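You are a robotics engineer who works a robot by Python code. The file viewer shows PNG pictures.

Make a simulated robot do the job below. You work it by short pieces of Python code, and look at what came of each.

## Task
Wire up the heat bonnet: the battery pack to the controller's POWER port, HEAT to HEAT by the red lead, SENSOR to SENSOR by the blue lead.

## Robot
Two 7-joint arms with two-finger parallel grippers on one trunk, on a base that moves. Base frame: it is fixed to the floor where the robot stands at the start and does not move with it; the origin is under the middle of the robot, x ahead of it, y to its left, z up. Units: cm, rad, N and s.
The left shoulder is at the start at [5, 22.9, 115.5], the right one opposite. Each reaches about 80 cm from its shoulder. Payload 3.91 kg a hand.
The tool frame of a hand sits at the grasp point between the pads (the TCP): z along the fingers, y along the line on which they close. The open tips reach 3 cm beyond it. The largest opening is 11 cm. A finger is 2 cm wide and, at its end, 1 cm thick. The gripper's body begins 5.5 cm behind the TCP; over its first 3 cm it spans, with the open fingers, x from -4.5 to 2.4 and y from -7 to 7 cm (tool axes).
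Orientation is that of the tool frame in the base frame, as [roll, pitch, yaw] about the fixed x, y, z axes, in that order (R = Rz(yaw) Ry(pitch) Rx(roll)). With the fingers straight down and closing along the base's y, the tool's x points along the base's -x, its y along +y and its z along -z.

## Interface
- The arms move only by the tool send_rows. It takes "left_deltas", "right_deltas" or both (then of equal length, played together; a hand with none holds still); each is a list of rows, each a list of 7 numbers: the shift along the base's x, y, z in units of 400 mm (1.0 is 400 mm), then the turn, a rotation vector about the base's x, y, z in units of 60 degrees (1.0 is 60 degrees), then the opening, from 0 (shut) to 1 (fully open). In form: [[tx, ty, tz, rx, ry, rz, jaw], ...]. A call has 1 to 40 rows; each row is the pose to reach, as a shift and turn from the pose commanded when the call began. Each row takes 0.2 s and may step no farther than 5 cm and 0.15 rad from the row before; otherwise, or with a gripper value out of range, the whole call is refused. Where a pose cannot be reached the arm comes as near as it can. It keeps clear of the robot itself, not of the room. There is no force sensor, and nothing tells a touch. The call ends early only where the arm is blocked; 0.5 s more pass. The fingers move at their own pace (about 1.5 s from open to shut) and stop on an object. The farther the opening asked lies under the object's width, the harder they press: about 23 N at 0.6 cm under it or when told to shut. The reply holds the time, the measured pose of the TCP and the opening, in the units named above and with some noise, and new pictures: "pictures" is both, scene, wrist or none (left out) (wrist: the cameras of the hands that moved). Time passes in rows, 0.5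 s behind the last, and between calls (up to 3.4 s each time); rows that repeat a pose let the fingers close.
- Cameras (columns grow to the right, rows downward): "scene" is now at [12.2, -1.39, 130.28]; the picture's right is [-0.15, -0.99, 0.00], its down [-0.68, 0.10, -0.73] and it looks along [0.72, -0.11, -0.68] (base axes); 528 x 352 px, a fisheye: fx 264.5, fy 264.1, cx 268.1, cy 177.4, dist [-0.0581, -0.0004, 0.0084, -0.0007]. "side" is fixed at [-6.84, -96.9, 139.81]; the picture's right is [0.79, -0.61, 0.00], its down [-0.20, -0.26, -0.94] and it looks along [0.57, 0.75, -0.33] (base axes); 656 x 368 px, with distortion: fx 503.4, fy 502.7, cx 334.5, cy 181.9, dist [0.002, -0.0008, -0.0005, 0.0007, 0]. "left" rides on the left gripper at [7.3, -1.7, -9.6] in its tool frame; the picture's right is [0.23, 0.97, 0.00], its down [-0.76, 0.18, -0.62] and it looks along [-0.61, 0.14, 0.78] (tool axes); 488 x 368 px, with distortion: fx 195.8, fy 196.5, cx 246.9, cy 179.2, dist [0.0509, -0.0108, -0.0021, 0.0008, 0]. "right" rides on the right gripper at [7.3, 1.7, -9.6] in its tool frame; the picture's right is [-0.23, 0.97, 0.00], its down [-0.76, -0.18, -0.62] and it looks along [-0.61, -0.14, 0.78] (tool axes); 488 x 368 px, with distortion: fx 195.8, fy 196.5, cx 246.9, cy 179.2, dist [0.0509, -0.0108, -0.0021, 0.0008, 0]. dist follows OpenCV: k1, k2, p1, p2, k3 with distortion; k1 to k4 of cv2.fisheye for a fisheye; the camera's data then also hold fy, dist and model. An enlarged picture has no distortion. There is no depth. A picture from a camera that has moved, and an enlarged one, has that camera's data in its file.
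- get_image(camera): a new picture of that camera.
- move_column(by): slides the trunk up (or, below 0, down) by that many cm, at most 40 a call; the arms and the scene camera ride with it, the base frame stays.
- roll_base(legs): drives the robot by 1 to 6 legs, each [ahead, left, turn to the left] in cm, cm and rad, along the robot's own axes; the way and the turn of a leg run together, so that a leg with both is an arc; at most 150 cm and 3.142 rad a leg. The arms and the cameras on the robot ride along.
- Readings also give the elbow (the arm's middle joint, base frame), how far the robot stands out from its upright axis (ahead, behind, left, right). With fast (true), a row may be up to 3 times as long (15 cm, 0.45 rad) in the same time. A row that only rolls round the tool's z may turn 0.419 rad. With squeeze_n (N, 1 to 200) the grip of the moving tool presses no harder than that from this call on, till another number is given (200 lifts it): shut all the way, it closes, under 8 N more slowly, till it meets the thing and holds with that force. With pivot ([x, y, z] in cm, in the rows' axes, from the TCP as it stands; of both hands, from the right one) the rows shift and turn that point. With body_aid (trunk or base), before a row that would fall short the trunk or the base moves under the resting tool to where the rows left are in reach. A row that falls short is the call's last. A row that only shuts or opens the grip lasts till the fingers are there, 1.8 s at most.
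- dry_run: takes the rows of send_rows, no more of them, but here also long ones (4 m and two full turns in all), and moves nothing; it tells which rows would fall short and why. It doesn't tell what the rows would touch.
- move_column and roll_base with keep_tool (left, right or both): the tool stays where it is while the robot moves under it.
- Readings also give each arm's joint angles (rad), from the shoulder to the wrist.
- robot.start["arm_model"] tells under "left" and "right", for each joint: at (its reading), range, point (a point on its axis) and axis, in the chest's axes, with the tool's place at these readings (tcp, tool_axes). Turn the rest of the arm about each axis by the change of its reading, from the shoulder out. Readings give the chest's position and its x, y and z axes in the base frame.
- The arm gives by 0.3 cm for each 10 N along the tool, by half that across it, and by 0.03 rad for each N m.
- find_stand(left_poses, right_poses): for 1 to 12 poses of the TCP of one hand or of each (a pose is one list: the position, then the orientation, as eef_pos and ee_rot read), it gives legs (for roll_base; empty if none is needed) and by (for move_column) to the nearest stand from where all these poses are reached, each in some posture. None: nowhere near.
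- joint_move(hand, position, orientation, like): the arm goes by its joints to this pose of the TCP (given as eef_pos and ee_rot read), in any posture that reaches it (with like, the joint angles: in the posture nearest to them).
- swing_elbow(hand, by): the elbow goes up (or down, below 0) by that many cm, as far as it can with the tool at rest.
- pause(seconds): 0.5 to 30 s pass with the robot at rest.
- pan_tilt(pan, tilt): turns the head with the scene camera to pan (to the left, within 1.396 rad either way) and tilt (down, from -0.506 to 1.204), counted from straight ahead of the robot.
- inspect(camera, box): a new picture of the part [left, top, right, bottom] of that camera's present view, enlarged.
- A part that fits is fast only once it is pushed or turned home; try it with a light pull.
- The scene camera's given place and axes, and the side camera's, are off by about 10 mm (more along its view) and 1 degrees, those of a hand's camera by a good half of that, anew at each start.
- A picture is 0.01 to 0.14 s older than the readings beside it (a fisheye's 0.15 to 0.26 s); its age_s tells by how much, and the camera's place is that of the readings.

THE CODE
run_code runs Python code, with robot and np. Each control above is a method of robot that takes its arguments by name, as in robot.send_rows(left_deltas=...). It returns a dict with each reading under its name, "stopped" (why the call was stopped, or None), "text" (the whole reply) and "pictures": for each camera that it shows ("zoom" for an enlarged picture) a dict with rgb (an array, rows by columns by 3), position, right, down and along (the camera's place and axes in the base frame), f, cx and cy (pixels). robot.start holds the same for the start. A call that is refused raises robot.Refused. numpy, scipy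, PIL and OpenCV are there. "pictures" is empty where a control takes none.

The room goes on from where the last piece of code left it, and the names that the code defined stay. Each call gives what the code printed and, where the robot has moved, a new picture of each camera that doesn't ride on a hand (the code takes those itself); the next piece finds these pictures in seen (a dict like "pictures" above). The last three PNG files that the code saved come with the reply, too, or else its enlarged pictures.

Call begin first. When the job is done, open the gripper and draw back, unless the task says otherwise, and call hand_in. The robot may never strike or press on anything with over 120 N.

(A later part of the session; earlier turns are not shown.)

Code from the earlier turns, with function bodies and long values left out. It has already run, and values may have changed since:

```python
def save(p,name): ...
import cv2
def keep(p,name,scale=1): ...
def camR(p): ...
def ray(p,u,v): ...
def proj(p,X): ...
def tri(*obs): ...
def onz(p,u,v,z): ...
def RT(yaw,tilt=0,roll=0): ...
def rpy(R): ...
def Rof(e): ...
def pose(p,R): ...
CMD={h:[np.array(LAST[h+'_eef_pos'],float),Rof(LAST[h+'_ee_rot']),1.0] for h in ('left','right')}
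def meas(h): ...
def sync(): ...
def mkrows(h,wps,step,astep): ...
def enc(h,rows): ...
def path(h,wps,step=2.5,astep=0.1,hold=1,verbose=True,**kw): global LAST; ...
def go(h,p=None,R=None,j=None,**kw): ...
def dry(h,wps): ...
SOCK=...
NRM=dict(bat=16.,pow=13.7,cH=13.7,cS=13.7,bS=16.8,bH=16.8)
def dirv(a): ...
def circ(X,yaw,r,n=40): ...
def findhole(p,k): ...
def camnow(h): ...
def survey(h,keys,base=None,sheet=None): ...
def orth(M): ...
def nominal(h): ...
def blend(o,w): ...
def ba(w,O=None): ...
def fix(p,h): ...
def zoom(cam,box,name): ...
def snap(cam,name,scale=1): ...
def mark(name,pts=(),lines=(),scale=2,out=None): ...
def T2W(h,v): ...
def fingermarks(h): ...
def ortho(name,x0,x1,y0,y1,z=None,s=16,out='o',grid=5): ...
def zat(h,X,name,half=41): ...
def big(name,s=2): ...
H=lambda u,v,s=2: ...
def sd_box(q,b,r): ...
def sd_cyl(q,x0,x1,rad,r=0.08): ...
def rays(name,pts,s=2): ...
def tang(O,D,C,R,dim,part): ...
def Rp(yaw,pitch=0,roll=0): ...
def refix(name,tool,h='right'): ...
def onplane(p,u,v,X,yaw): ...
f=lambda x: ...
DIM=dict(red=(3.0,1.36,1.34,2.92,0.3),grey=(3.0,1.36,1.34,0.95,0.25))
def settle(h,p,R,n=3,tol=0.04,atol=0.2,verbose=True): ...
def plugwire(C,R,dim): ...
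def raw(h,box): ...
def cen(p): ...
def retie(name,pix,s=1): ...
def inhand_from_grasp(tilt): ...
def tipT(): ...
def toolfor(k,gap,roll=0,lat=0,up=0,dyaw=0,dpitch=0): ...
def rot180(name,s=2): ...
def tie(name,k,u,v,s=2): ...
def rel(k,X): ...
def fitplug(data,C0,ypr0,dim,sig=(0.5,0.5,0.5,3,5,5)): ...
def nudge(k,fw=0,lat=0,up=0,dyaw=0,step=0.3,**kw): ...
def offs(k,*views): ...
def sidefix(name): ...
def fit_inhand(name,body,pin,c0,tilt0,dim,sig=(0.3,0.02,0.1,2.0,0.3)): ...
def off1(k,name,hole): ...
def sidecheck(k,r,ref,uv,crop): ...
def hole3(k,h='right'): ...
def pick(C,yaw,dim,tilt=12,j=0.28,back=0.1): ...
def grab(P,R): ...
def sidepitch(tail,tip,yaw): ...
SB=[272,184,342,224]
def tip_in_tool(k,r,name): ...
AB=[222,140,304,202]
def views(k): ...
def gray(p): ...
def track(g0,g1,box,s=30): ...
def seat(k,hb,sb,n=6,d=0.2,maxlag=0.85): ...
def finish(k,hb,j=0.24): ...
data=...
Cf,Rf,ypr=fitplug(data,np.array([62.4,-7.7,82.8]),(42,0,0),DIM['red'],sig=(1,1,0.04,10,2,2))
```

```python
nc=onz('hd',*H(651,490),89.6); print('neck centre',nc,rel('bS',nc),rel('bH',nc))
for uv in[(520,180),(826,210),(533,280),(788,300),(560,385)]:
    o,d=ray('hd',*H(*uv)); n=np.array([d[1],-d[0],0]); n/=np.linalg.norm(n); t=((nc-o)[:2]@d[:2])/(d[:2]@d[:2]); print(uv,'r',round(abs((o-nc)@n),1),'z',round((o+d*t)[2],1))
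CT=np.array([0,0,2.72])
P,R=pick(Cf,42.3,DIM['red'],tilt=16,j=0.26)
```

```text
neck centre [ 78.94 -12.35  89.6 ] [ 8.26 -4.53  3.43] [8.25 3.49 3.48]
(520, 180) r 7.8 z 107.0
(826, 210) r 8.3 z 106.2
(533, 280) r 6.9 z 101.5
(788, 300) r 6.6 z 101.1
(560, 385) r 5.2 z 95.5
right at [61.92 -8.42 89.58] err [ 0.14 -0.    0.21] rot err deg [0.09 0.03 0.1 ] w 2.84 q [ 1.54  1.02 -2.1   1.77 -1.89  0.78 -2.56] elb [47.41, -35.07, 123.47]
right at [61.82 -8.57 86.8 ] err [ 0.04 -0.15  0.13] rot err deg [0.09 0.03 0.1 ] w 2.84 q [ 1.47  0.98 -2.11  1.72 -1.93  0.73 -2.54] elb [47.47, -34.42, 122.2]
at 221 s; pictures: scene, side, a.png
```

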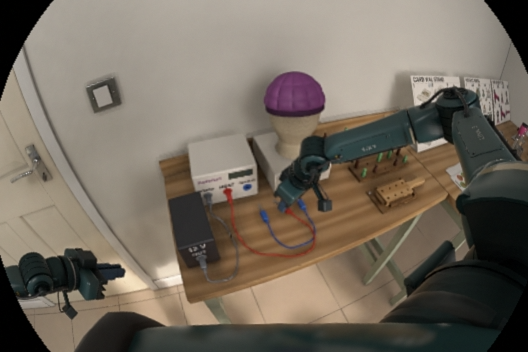

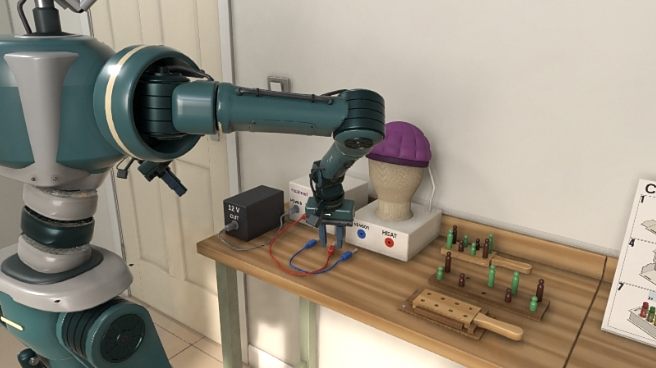

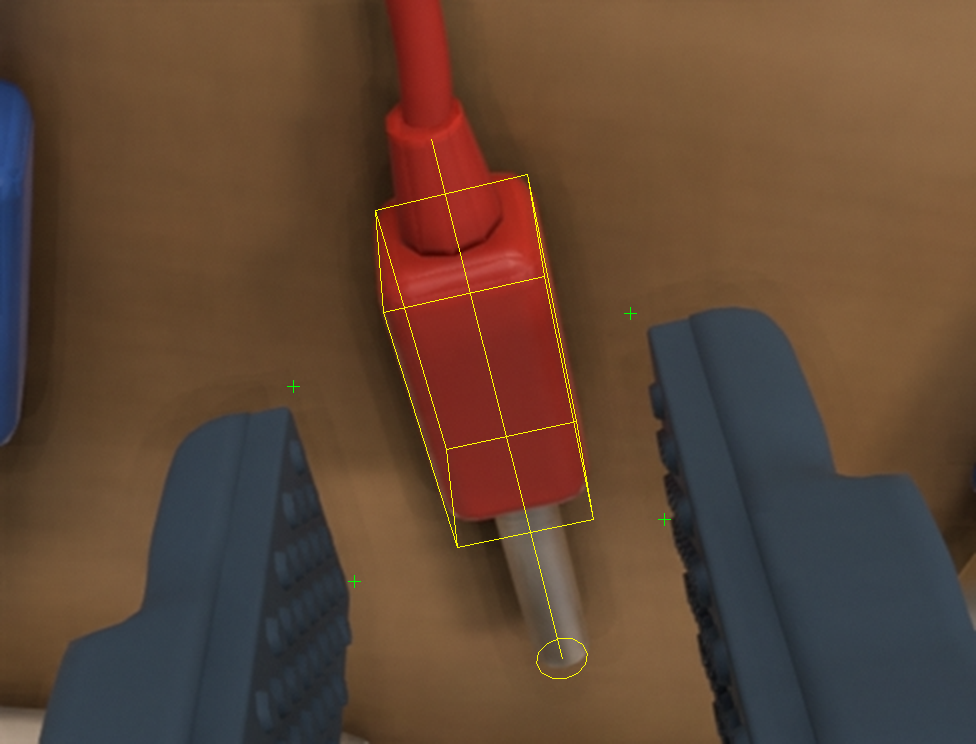

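```python
grab(P+[0,0,-0.08],R)
IH=inhand_from_grasp(16); IH['c']=np.array([-0.05,0.03,2.78]); IH['dim']=DIM['red']
Pb,Rb=toolfor('bH',1.6); print(Pb)
path('right',[(P+[-0.5,-0.5,5],R,None),(Pb+[-2,0,1.5],Rb,None),(Pb,Rb,None)],step=0.9,astep=0.06)
AB=[222,137,304,199]
zoom('right',AB,'a'); mark('a',[T2W('right',tipT()),SOCK['bH']])
SB=[345,212,415,252]; zoom('side',SB,'c'); sidefix('c'); big('c')
```

```text
right at [61.71 -8.51 85.42] err [-0.07 -0.09  0.13] rot err deg [0.09 0.03 0.1 ] w 2.84 q [ 1.44  0.97 -2.11  1.7  -1.95  0.7  -2.53] elb [47.64, -34.28, 121.53]
right at [61.71 -8.51 85.4 ] err [-0.07 -0.09  0.11] rot err deg [0.09 0.03 0.1 ] w 1.29 q [ 1.44  0.97 -2.11  1.7  -1.95  0.7  -2.53] elb [47.39, -33.96, 121.63]
right at [61.67 -8.53 87.93] err [-0.11 -0.11  0.14] rot err deg [0.13 0.06 0.  ] w 1.29 q [ 1.49  1.   -2.1   1.75 -1.92  0.76 -2.55] elb [47.12, -34.59, 122.87]
[ 65.59 -20.13  88.78]
right at [ 65.75 -20.06  88.78] err [0.16 0.07 0.  ] rot err deg [0.12 0.11 0.11] w 1.29 q [ 1.53  1.21 -2.11  1.67 -1.87  0.78 -2.41] elb [43.47, -40.18, 123.36]
at 229 s; pictures: scene, side, b.png, a.png, c.png
```

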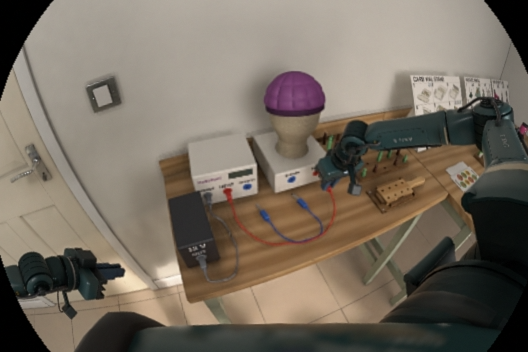

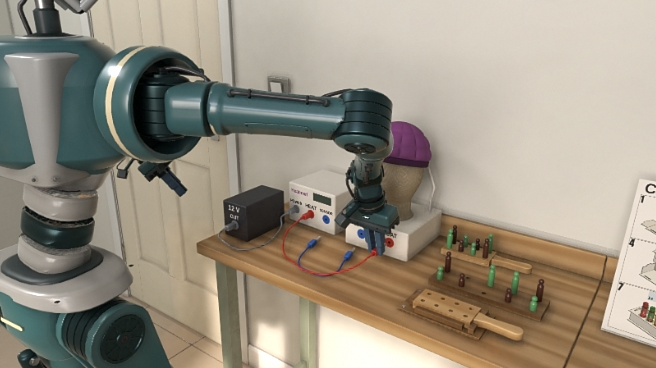

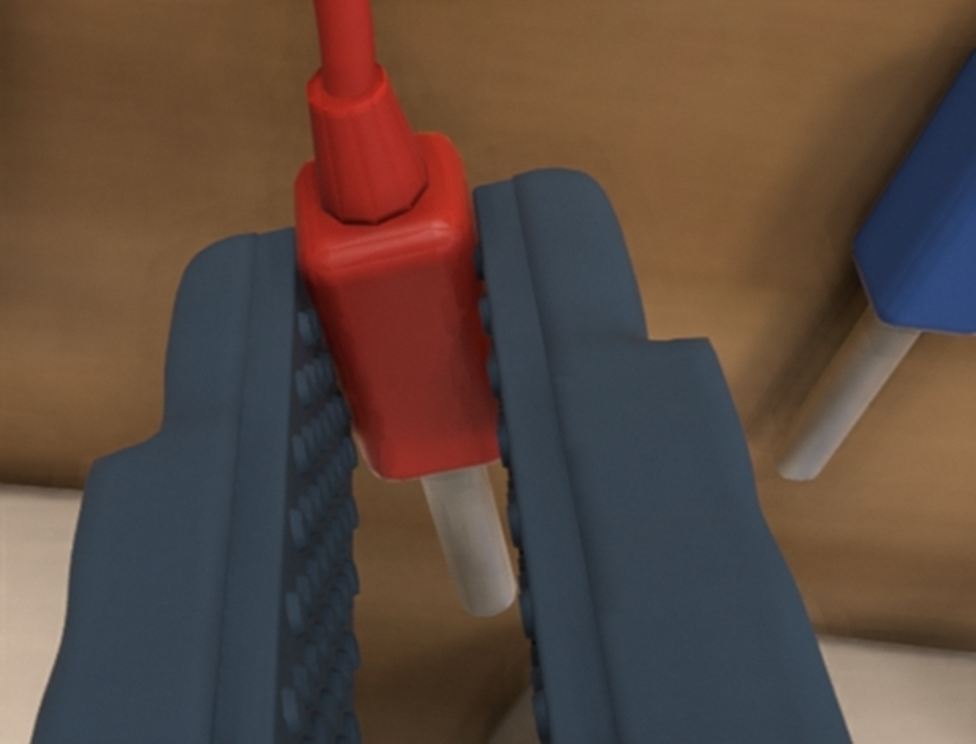

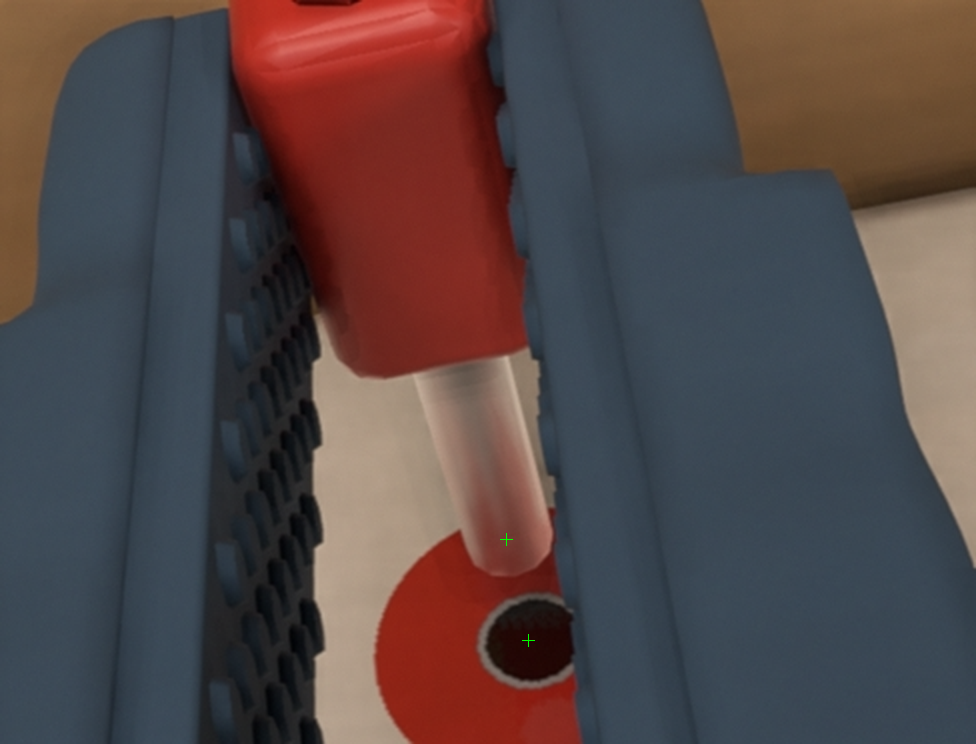

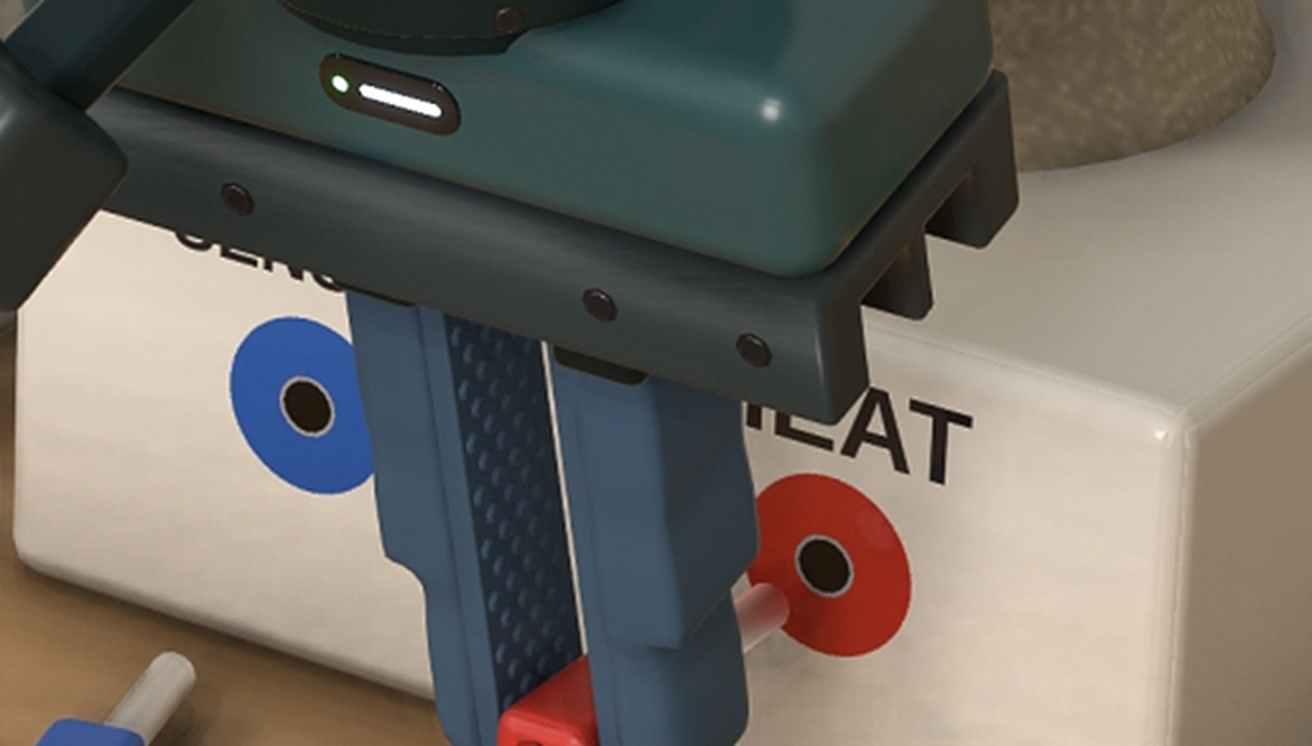

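```python
r=offs('bH',('c',(825,566),(770,607)),('a',(533,640),(508,544)))
tt=tip_in_tool('bH',r,'a'); print(tt,tipT()); IH['c']=IH['c']+tt-tipT()
nudge('bH',-r[0]-0.45,-r[1],-r[2])
SB=[345,222,415,262]; views('bH')
```

```text
tip rel (fw,left,up) [-1.4   0.01 -0.02] [0.02, 0.02]
[-4.29  0.03  4.01] [-4.26  0.03  3.99]
right at [ 66.63 -19.76  88.88] err [0.13 0.11 0.09] rot err deg [ 0.04 -0.03  0.07] w 1.29 q [ 1.52  1.19 -2.1   1.64 -1.84  0.78 -2.43] elb [44.07, -39.46, 123.44]
at 230 s; pictures: scene, side, a.png, c.png
```

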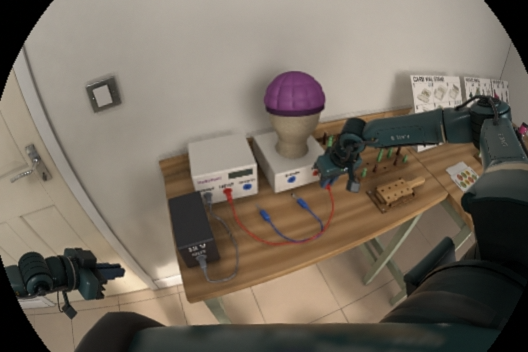

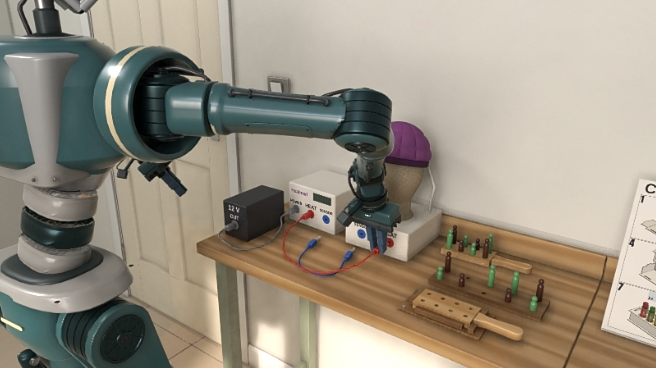

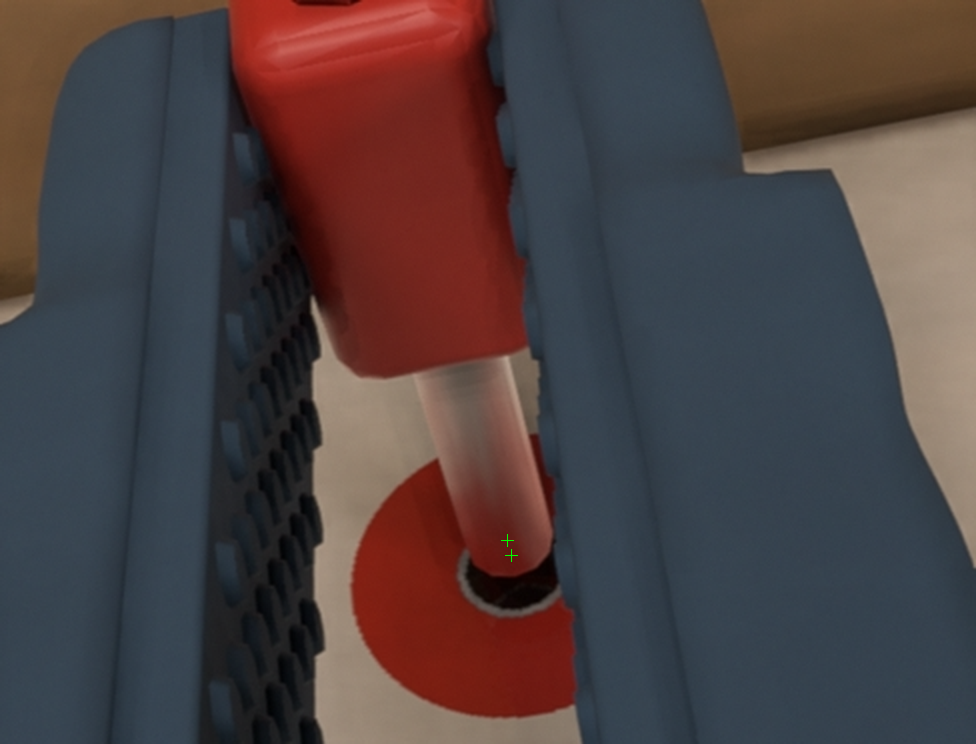

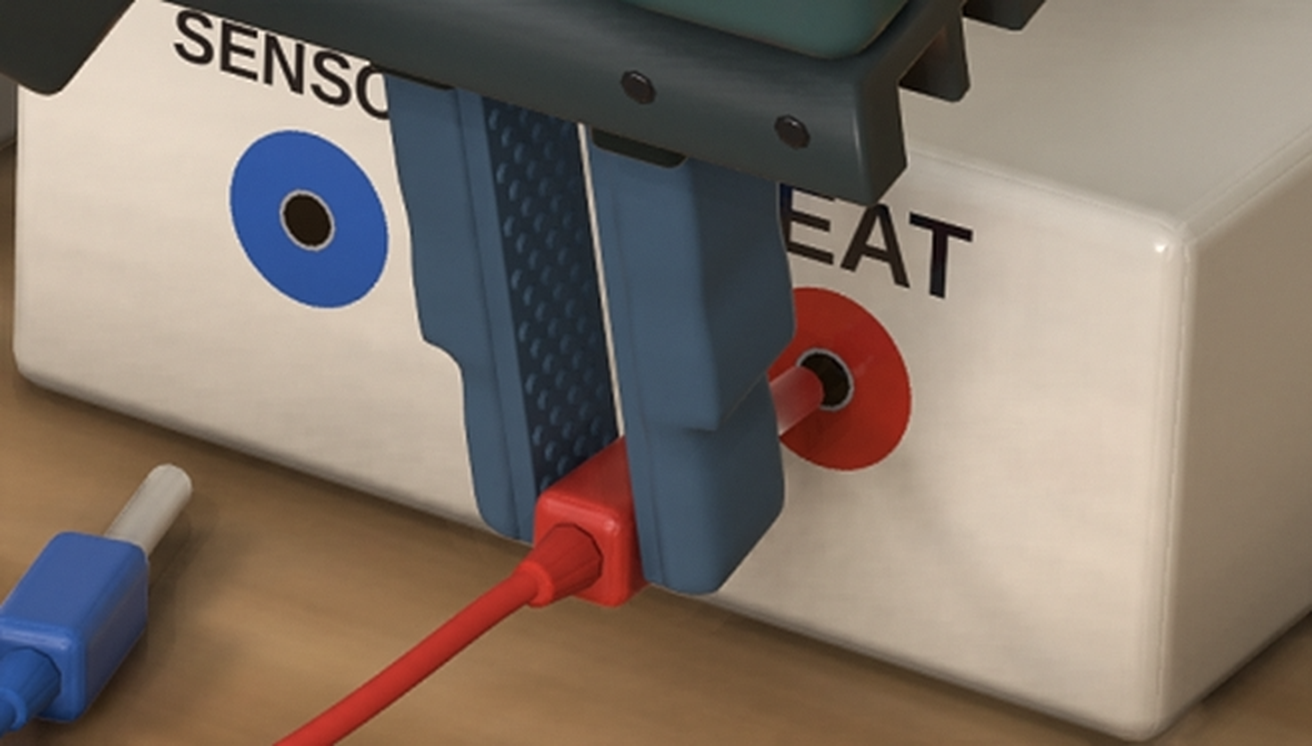

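```python
r=offs('bH',('c',(825,379),(804,390)),('a',(512,570),(508,544)))
def pitchc(k,r,tail,tip):
    X=SOCK[k]+dirv(NRM[k]+90)*r[1]; a=onplane('c',*H(*tail),X,NRM[k]+90); b=onplane('c',*H(*tip),X,NRM[k]+90); print('pitch',np.degrees(np.arcsin((b-a)[2]/np.linalg.norm(b-a))),np.linalg.norm(b-a))
pitchc('bH',r,(535,583),(804,390))
nudge('bH',0.25,-r[1]*0.7,-r[2]*0.7,step=0.15)
views('bH')
```

```text
tip rel (fw,left,up) [-0.47  0.03  0.04] [0.03, 0.03]
pitch -0.06801692544830482 6.763426986569223
right at [ 66.73 -19.88  88.88] err [-0.02 -0.06  0.12] rot err deg [ 0.04 -0.03  0.07] w 1.29 q [ 1.52  1.19 -2.1   1.62 -1.84  0.78 -2.44] elb [43.84, -39.46, 123.54]
at 231 s; pictures: scene, side, a.png, c.png
```

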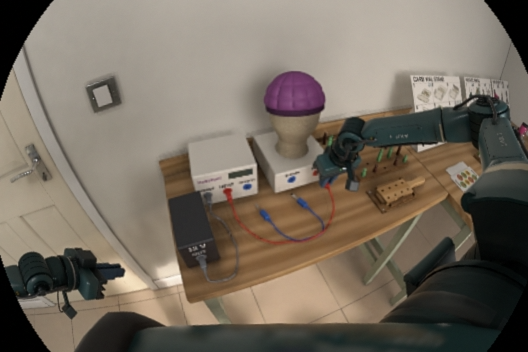

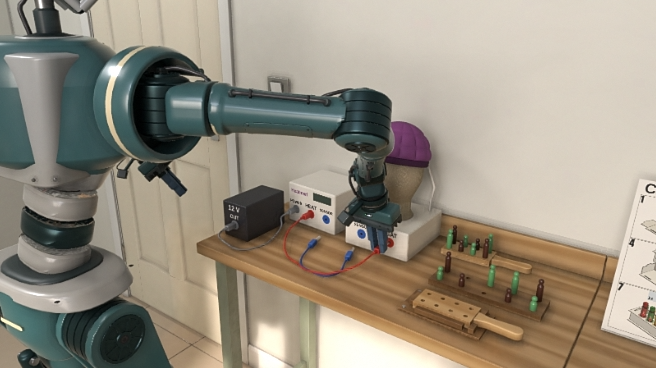

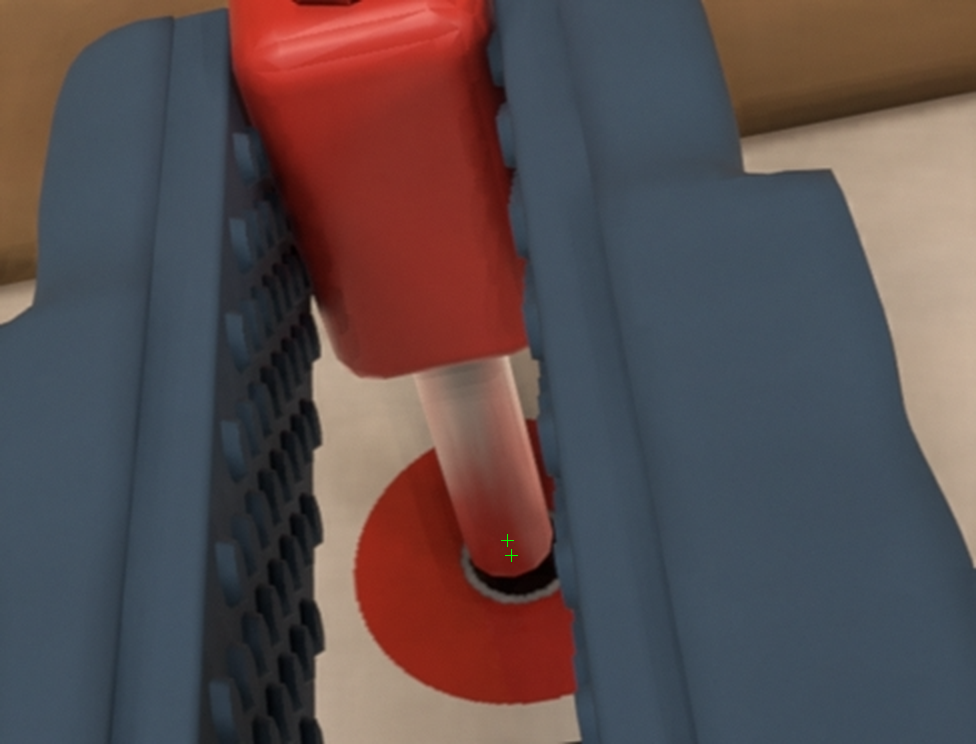

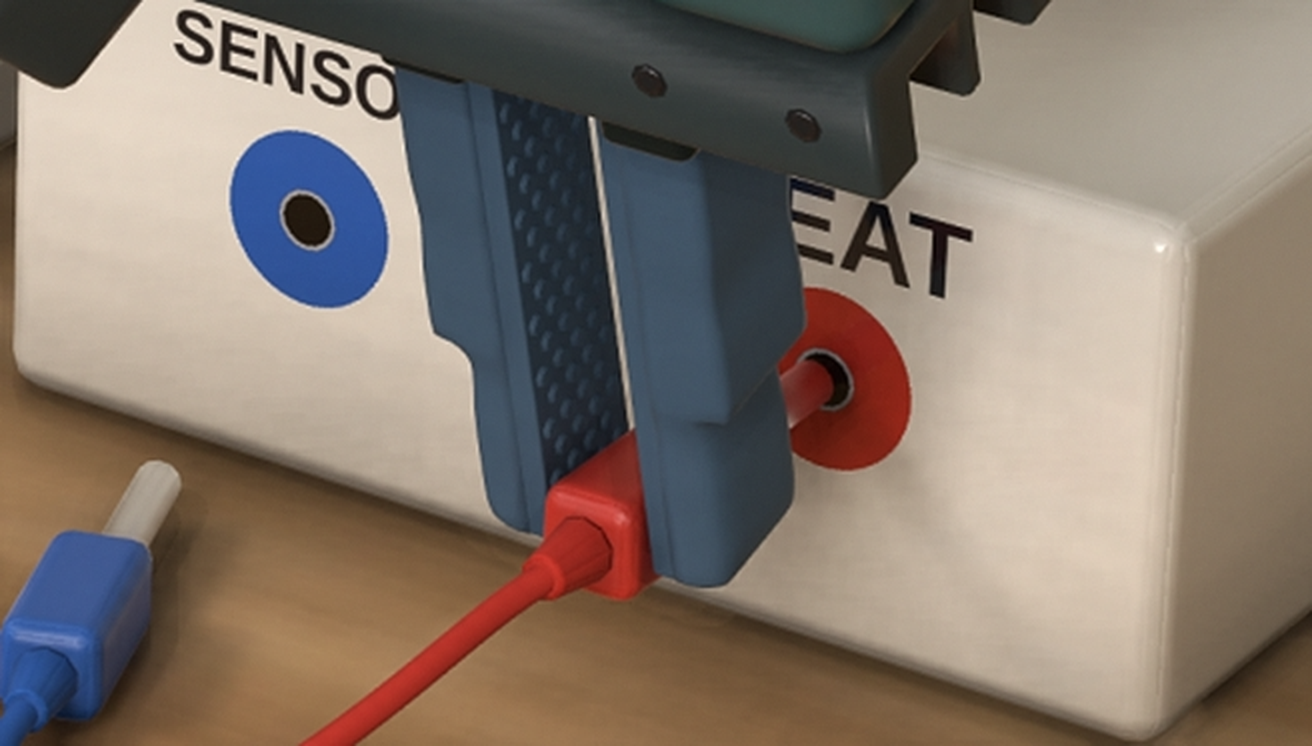

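```python
r=offs('bH',('c',(825,379),(815,384)),('a',(516,555),(508,544)))
nudge('bH',0.1,-r[1]*0.7,-r[2]*0.8,step=0.15)
nudge('bH',0.9,0,0,step=0.15)
views('bH')
```

```text
tip rel (fw,left,up) [-0.3  -0.02  0.07] [0.02, 0.02]
right at [ 66.87 -19.89  88.77] err [ 0.03 -0.12  0.06] rot err deg [ 0.04 -0.03  0.07] w 1.29 q [ 1.52  1.19 -2.1   1.62 -1.84  0.78 -2.44] elb [44.15, -39.52, 123.21]
right at [ 67.7  -19.46  88.8 ] err [-0.    0.05  0.09] rot err deg [0.12 0.11 0.22] w 1.29 q [ 1.52  1.16 -2.09  1.59 -1.81  0.78 -2.46] elb [44.37, -39.01, 123.14]
at 233 s; pictures: scene, side, a.png, c.png
```

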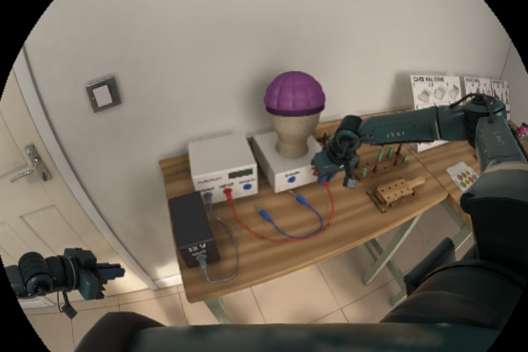

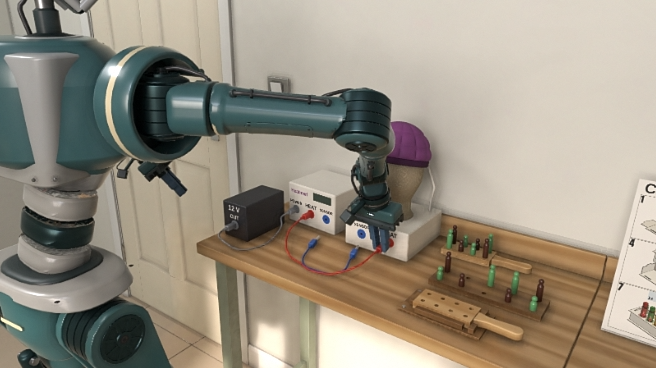

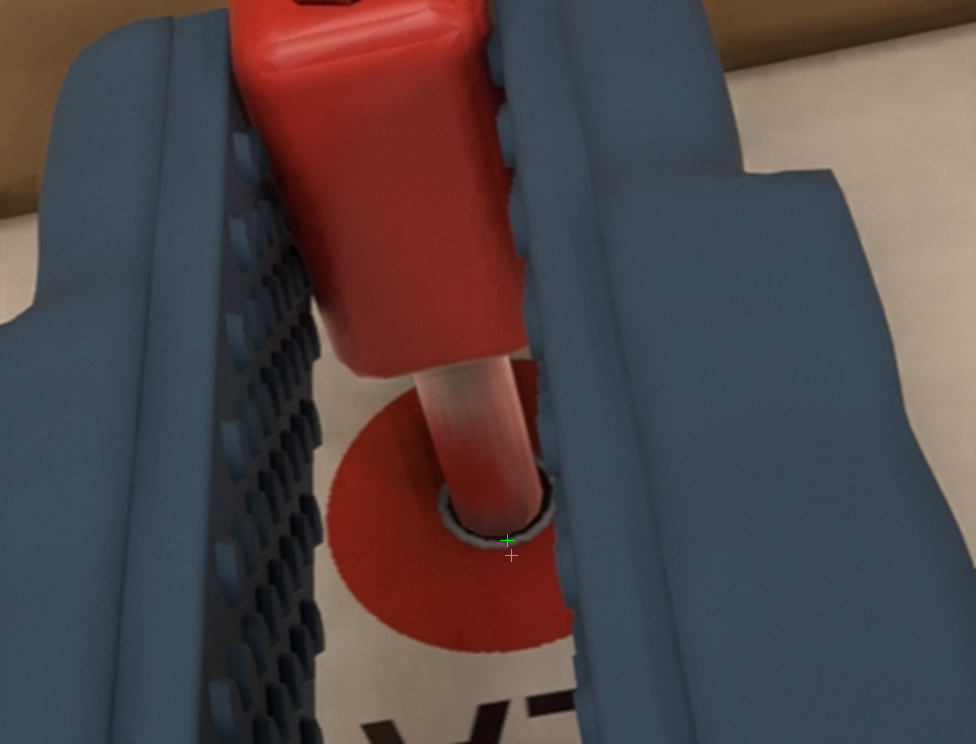

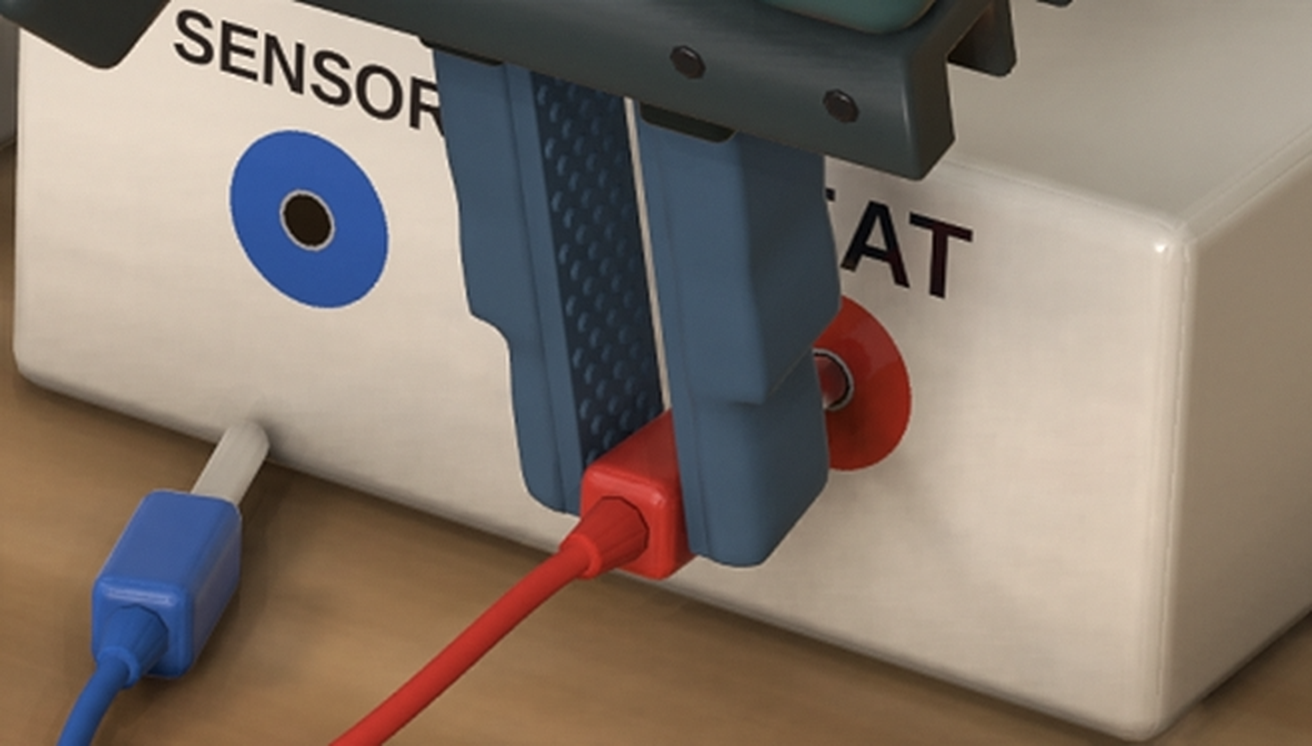

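```python
nudge('bH',2.1,0,0,step=0.15)
views('bH')
```

```text
right at [ 69.46 -19.    88.7 ] err [-0.25 -0.11 -0.01] rot err deg [-0.    0.49  0.16] w 1.29 q [ 1.5   1.11 -2.07  1.5  -1.74  0.78 -2.52] elb [45.81, -37.82, 122.93]
at 236 s; pictures: scene, side, a.png, c.png
```

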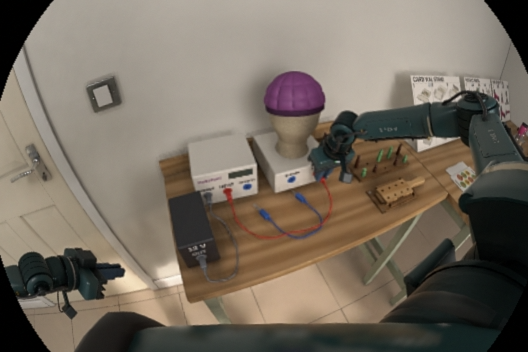

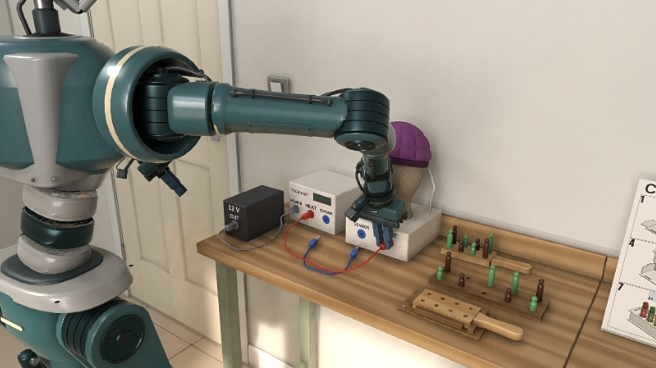

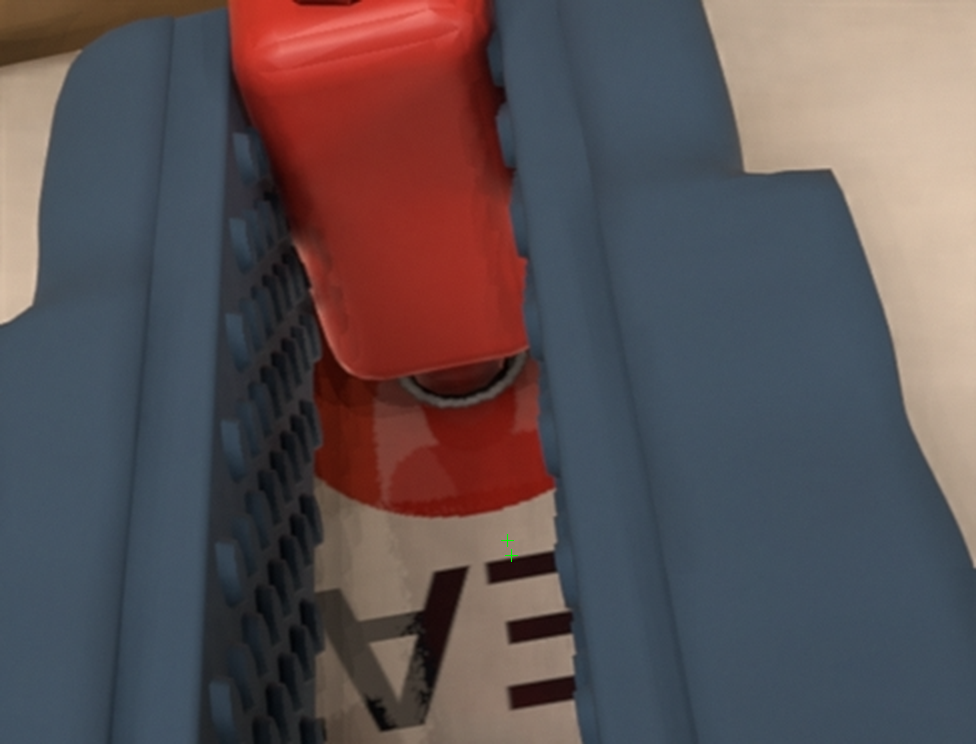

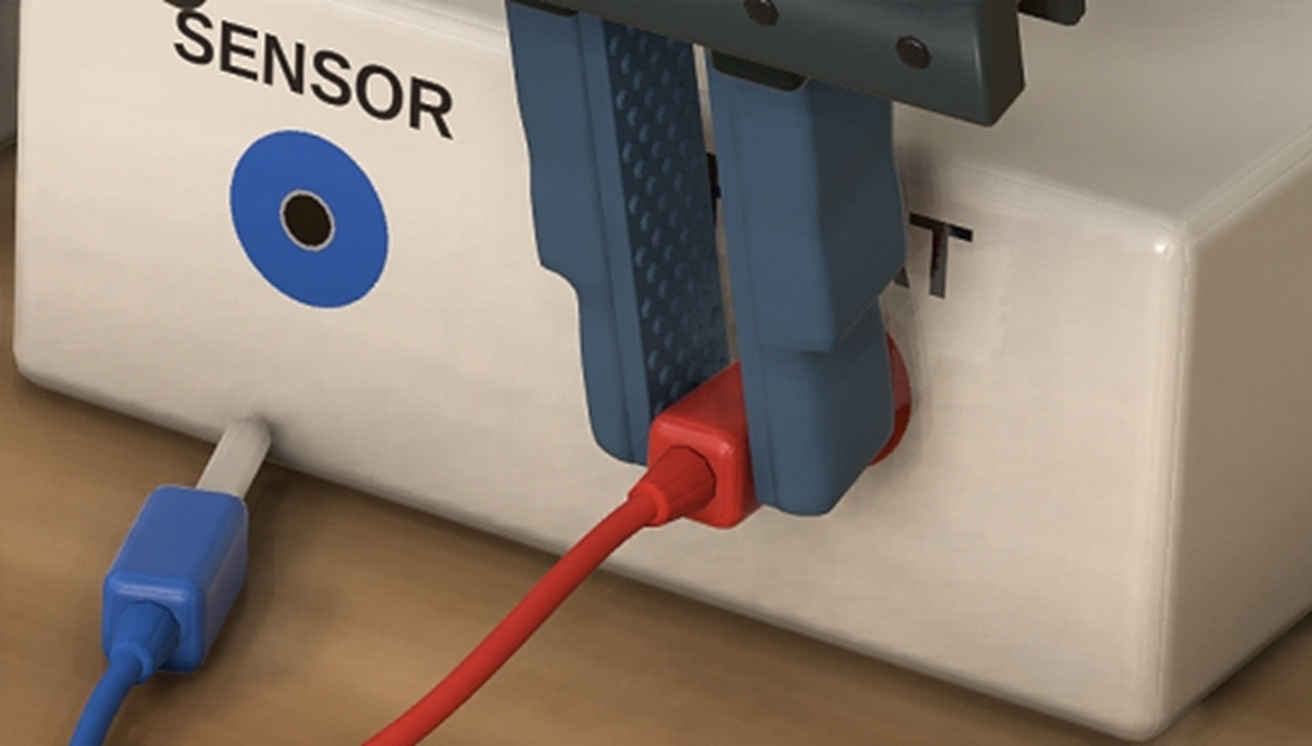

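```python
seat('bH',(185,250,270,360),(80,0,210,160),n=8,maxlag=0.7)
```

```text
0 panel px [-2.82 -8.01] 0.99 box px [0. 0.] 0.99 lag 0.49
1 panel px [ -4.98 -15.58] 0.98 box px [0.02 0.  ] 0.99 lag 0.38
2 panel px [ -7.37 -23.7 ] 0.96 box px [0.03 0.  ] 0.99 lag 0.51
3 panel px [ -8.73 -27.33] 0.95 box px [0.05 0.  ] 0.99 lag 0.54
4 panel px [ -8.85 -27.86] 0.96 box px [0.07 0.  ] 0.99 lag 0.73
at 240 s; pictures: scene, side, a.png, c.png
```

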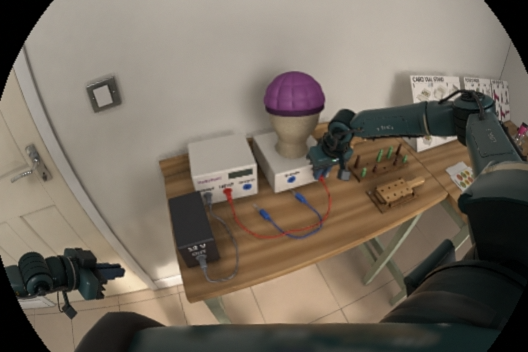

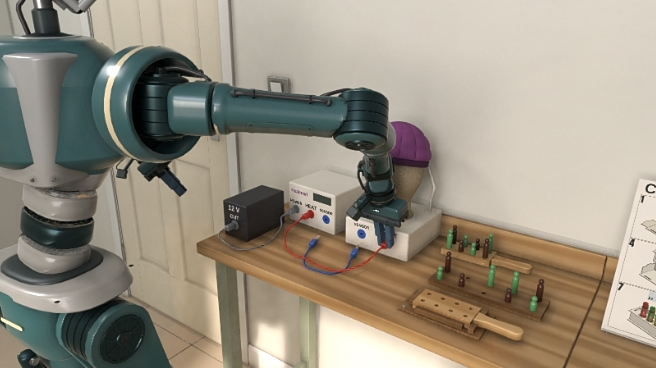

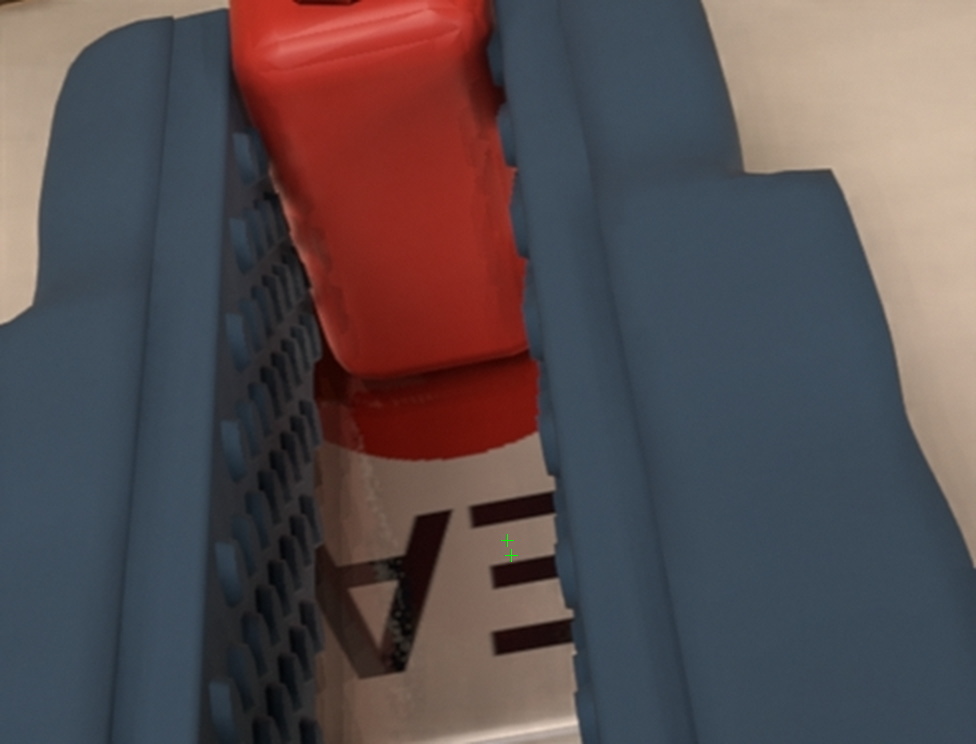

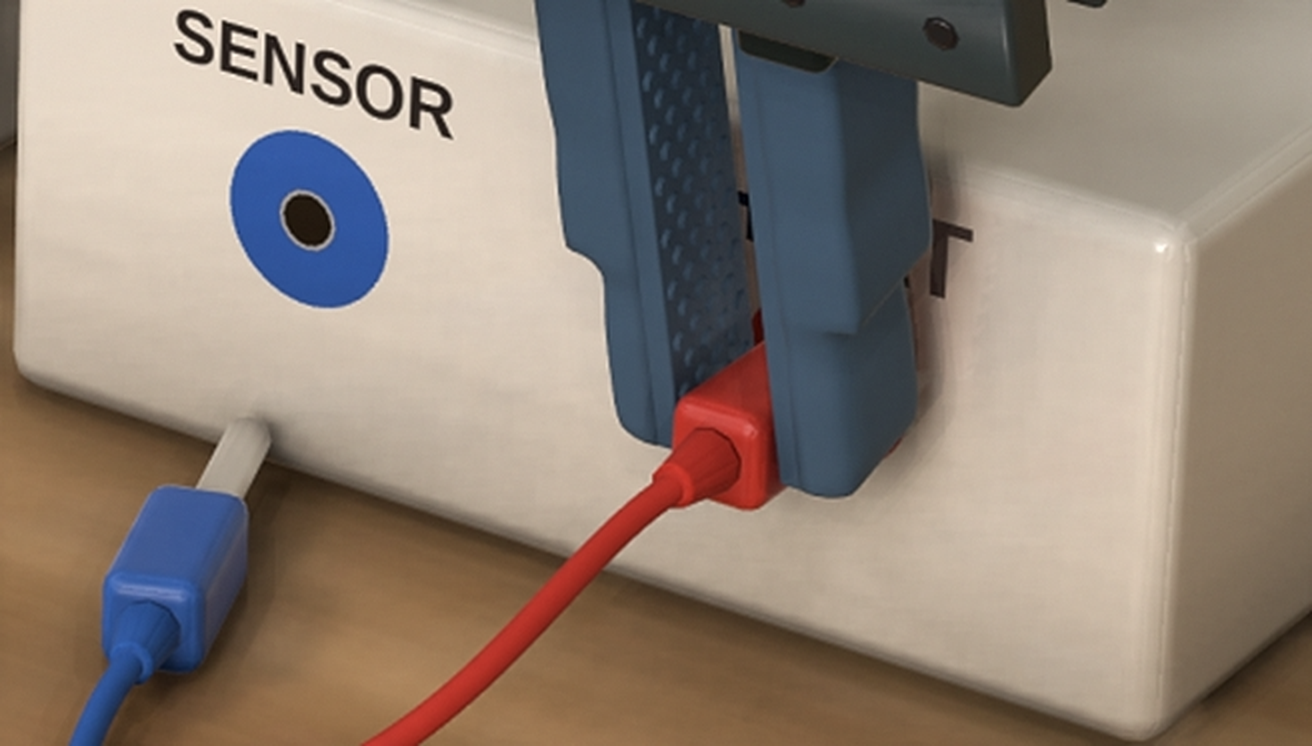

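```python
seat('bH',(185,225,270,335),(80,0,210,160),n=1,d=0.15)
finish('bH',(185,225,270,335))
path('right',[((61,-12,95),RT(20,12),0.9),((57,-6,94),RT(20,12),0.9)],step=1.5,hold=2)
snap('right','a',2); ortho('a',46,72,-22,10,s=28,grid=2)
zoom('side',[270,200,410,290],'b')
```

```text
0 panel px [-0.46 -0.06] 0.99 box px [0.02 0.  ] 1.0 lag 0.86
after pull: panel px [0.86 3.4 ] 0.98 lag -0.05
pressed back: panel px [0.39 1.27] 0.99
right at [ 69.94 -18.88  88.77] err [-0.12 -0.1   0.06] rot err deg [-0.09 -0.01  0.21] w 2.7 q [ 1.48  1.09 -2.06  1.47 -1.75  0.77 -2.52] elb [46.02, -37.04, 123.55]
right at [ 66.43 -19.92  93.73] err [ 0.02 -0.02  0.14] rot err deg [-0.09 -0.01  0.1 ] w 2.7 q [ 1.59  1.26 -2.03  1.72 -1.83  0.91 -2.46] elb [42.33, -41.19, 124.89]
right at [56.95 -5.95 94.11] err [-0.05  0.05  0.11] rot err deg [ 0.06 -0.07  0.15] w 9.9 q [ 1.57  0.98 -2.02  1.98 -1.97  1.07 -1.96] elb [48.13, -34.4, 124.84]
at 251 s; pictures: scene, side, a.png, o.png, b.png
```

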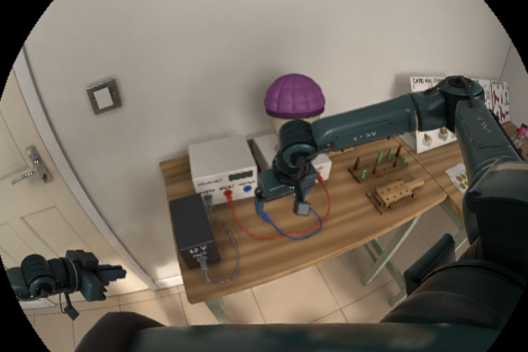

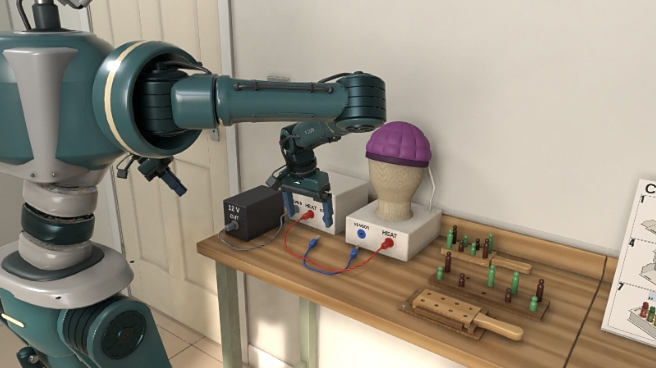

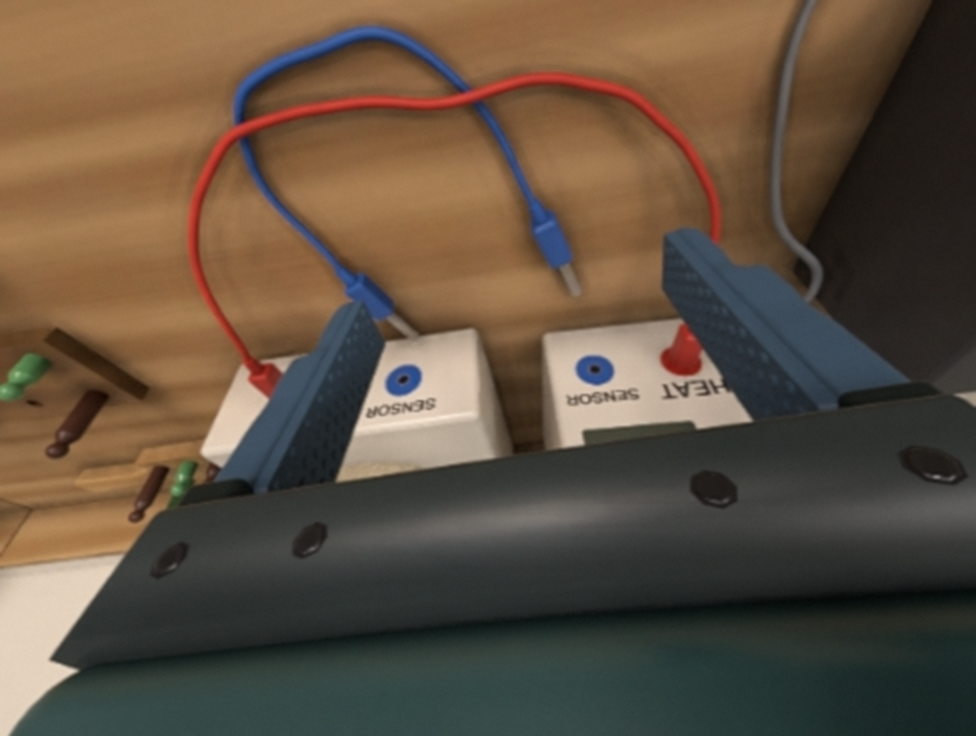

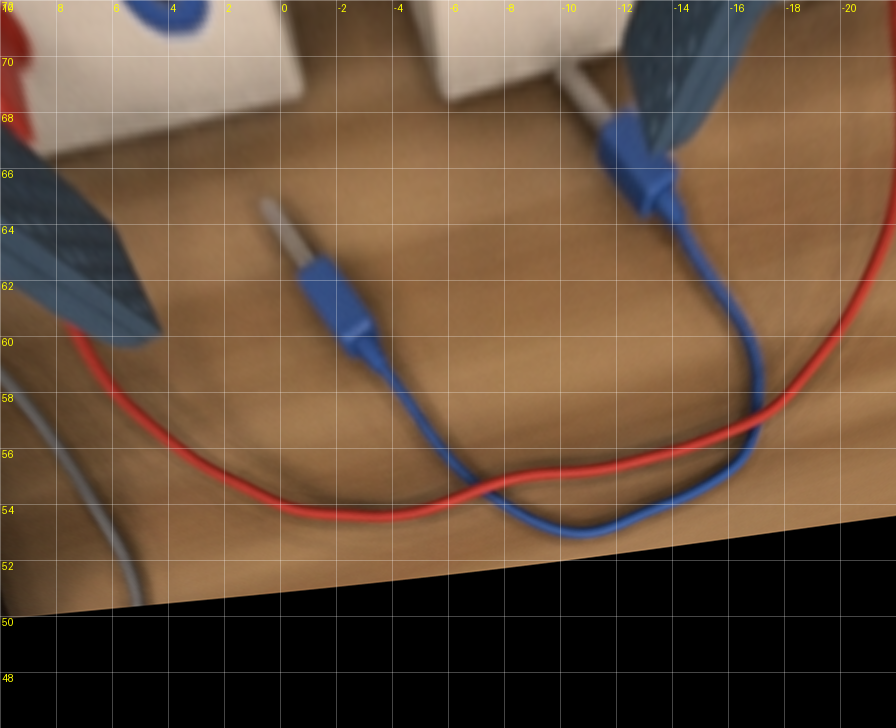

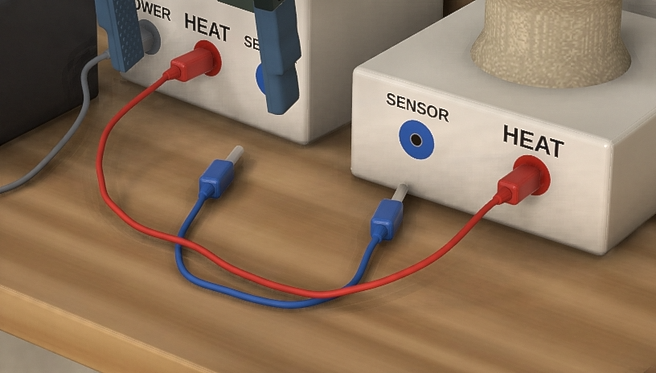

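```python
go('right',(59,-3.5,91.5),RT(33,12),j=0.5,hold=3)
zat('right',(61.5,-1.6,82.8),'g1',50); big('g1')
```

```text
right at [59.04 -3.77 91.51] err [ 0.04 -0.27  0.01] rot err deg [ 0.06  0.07 -0.06] w 5.54 q [ 1.52  0.89 -2.02  1.83 -1.92  0.97 -2.23] elb [48.79, -31.47, 123.55]
at 252 s; pictures: scene, side, g1.png
```

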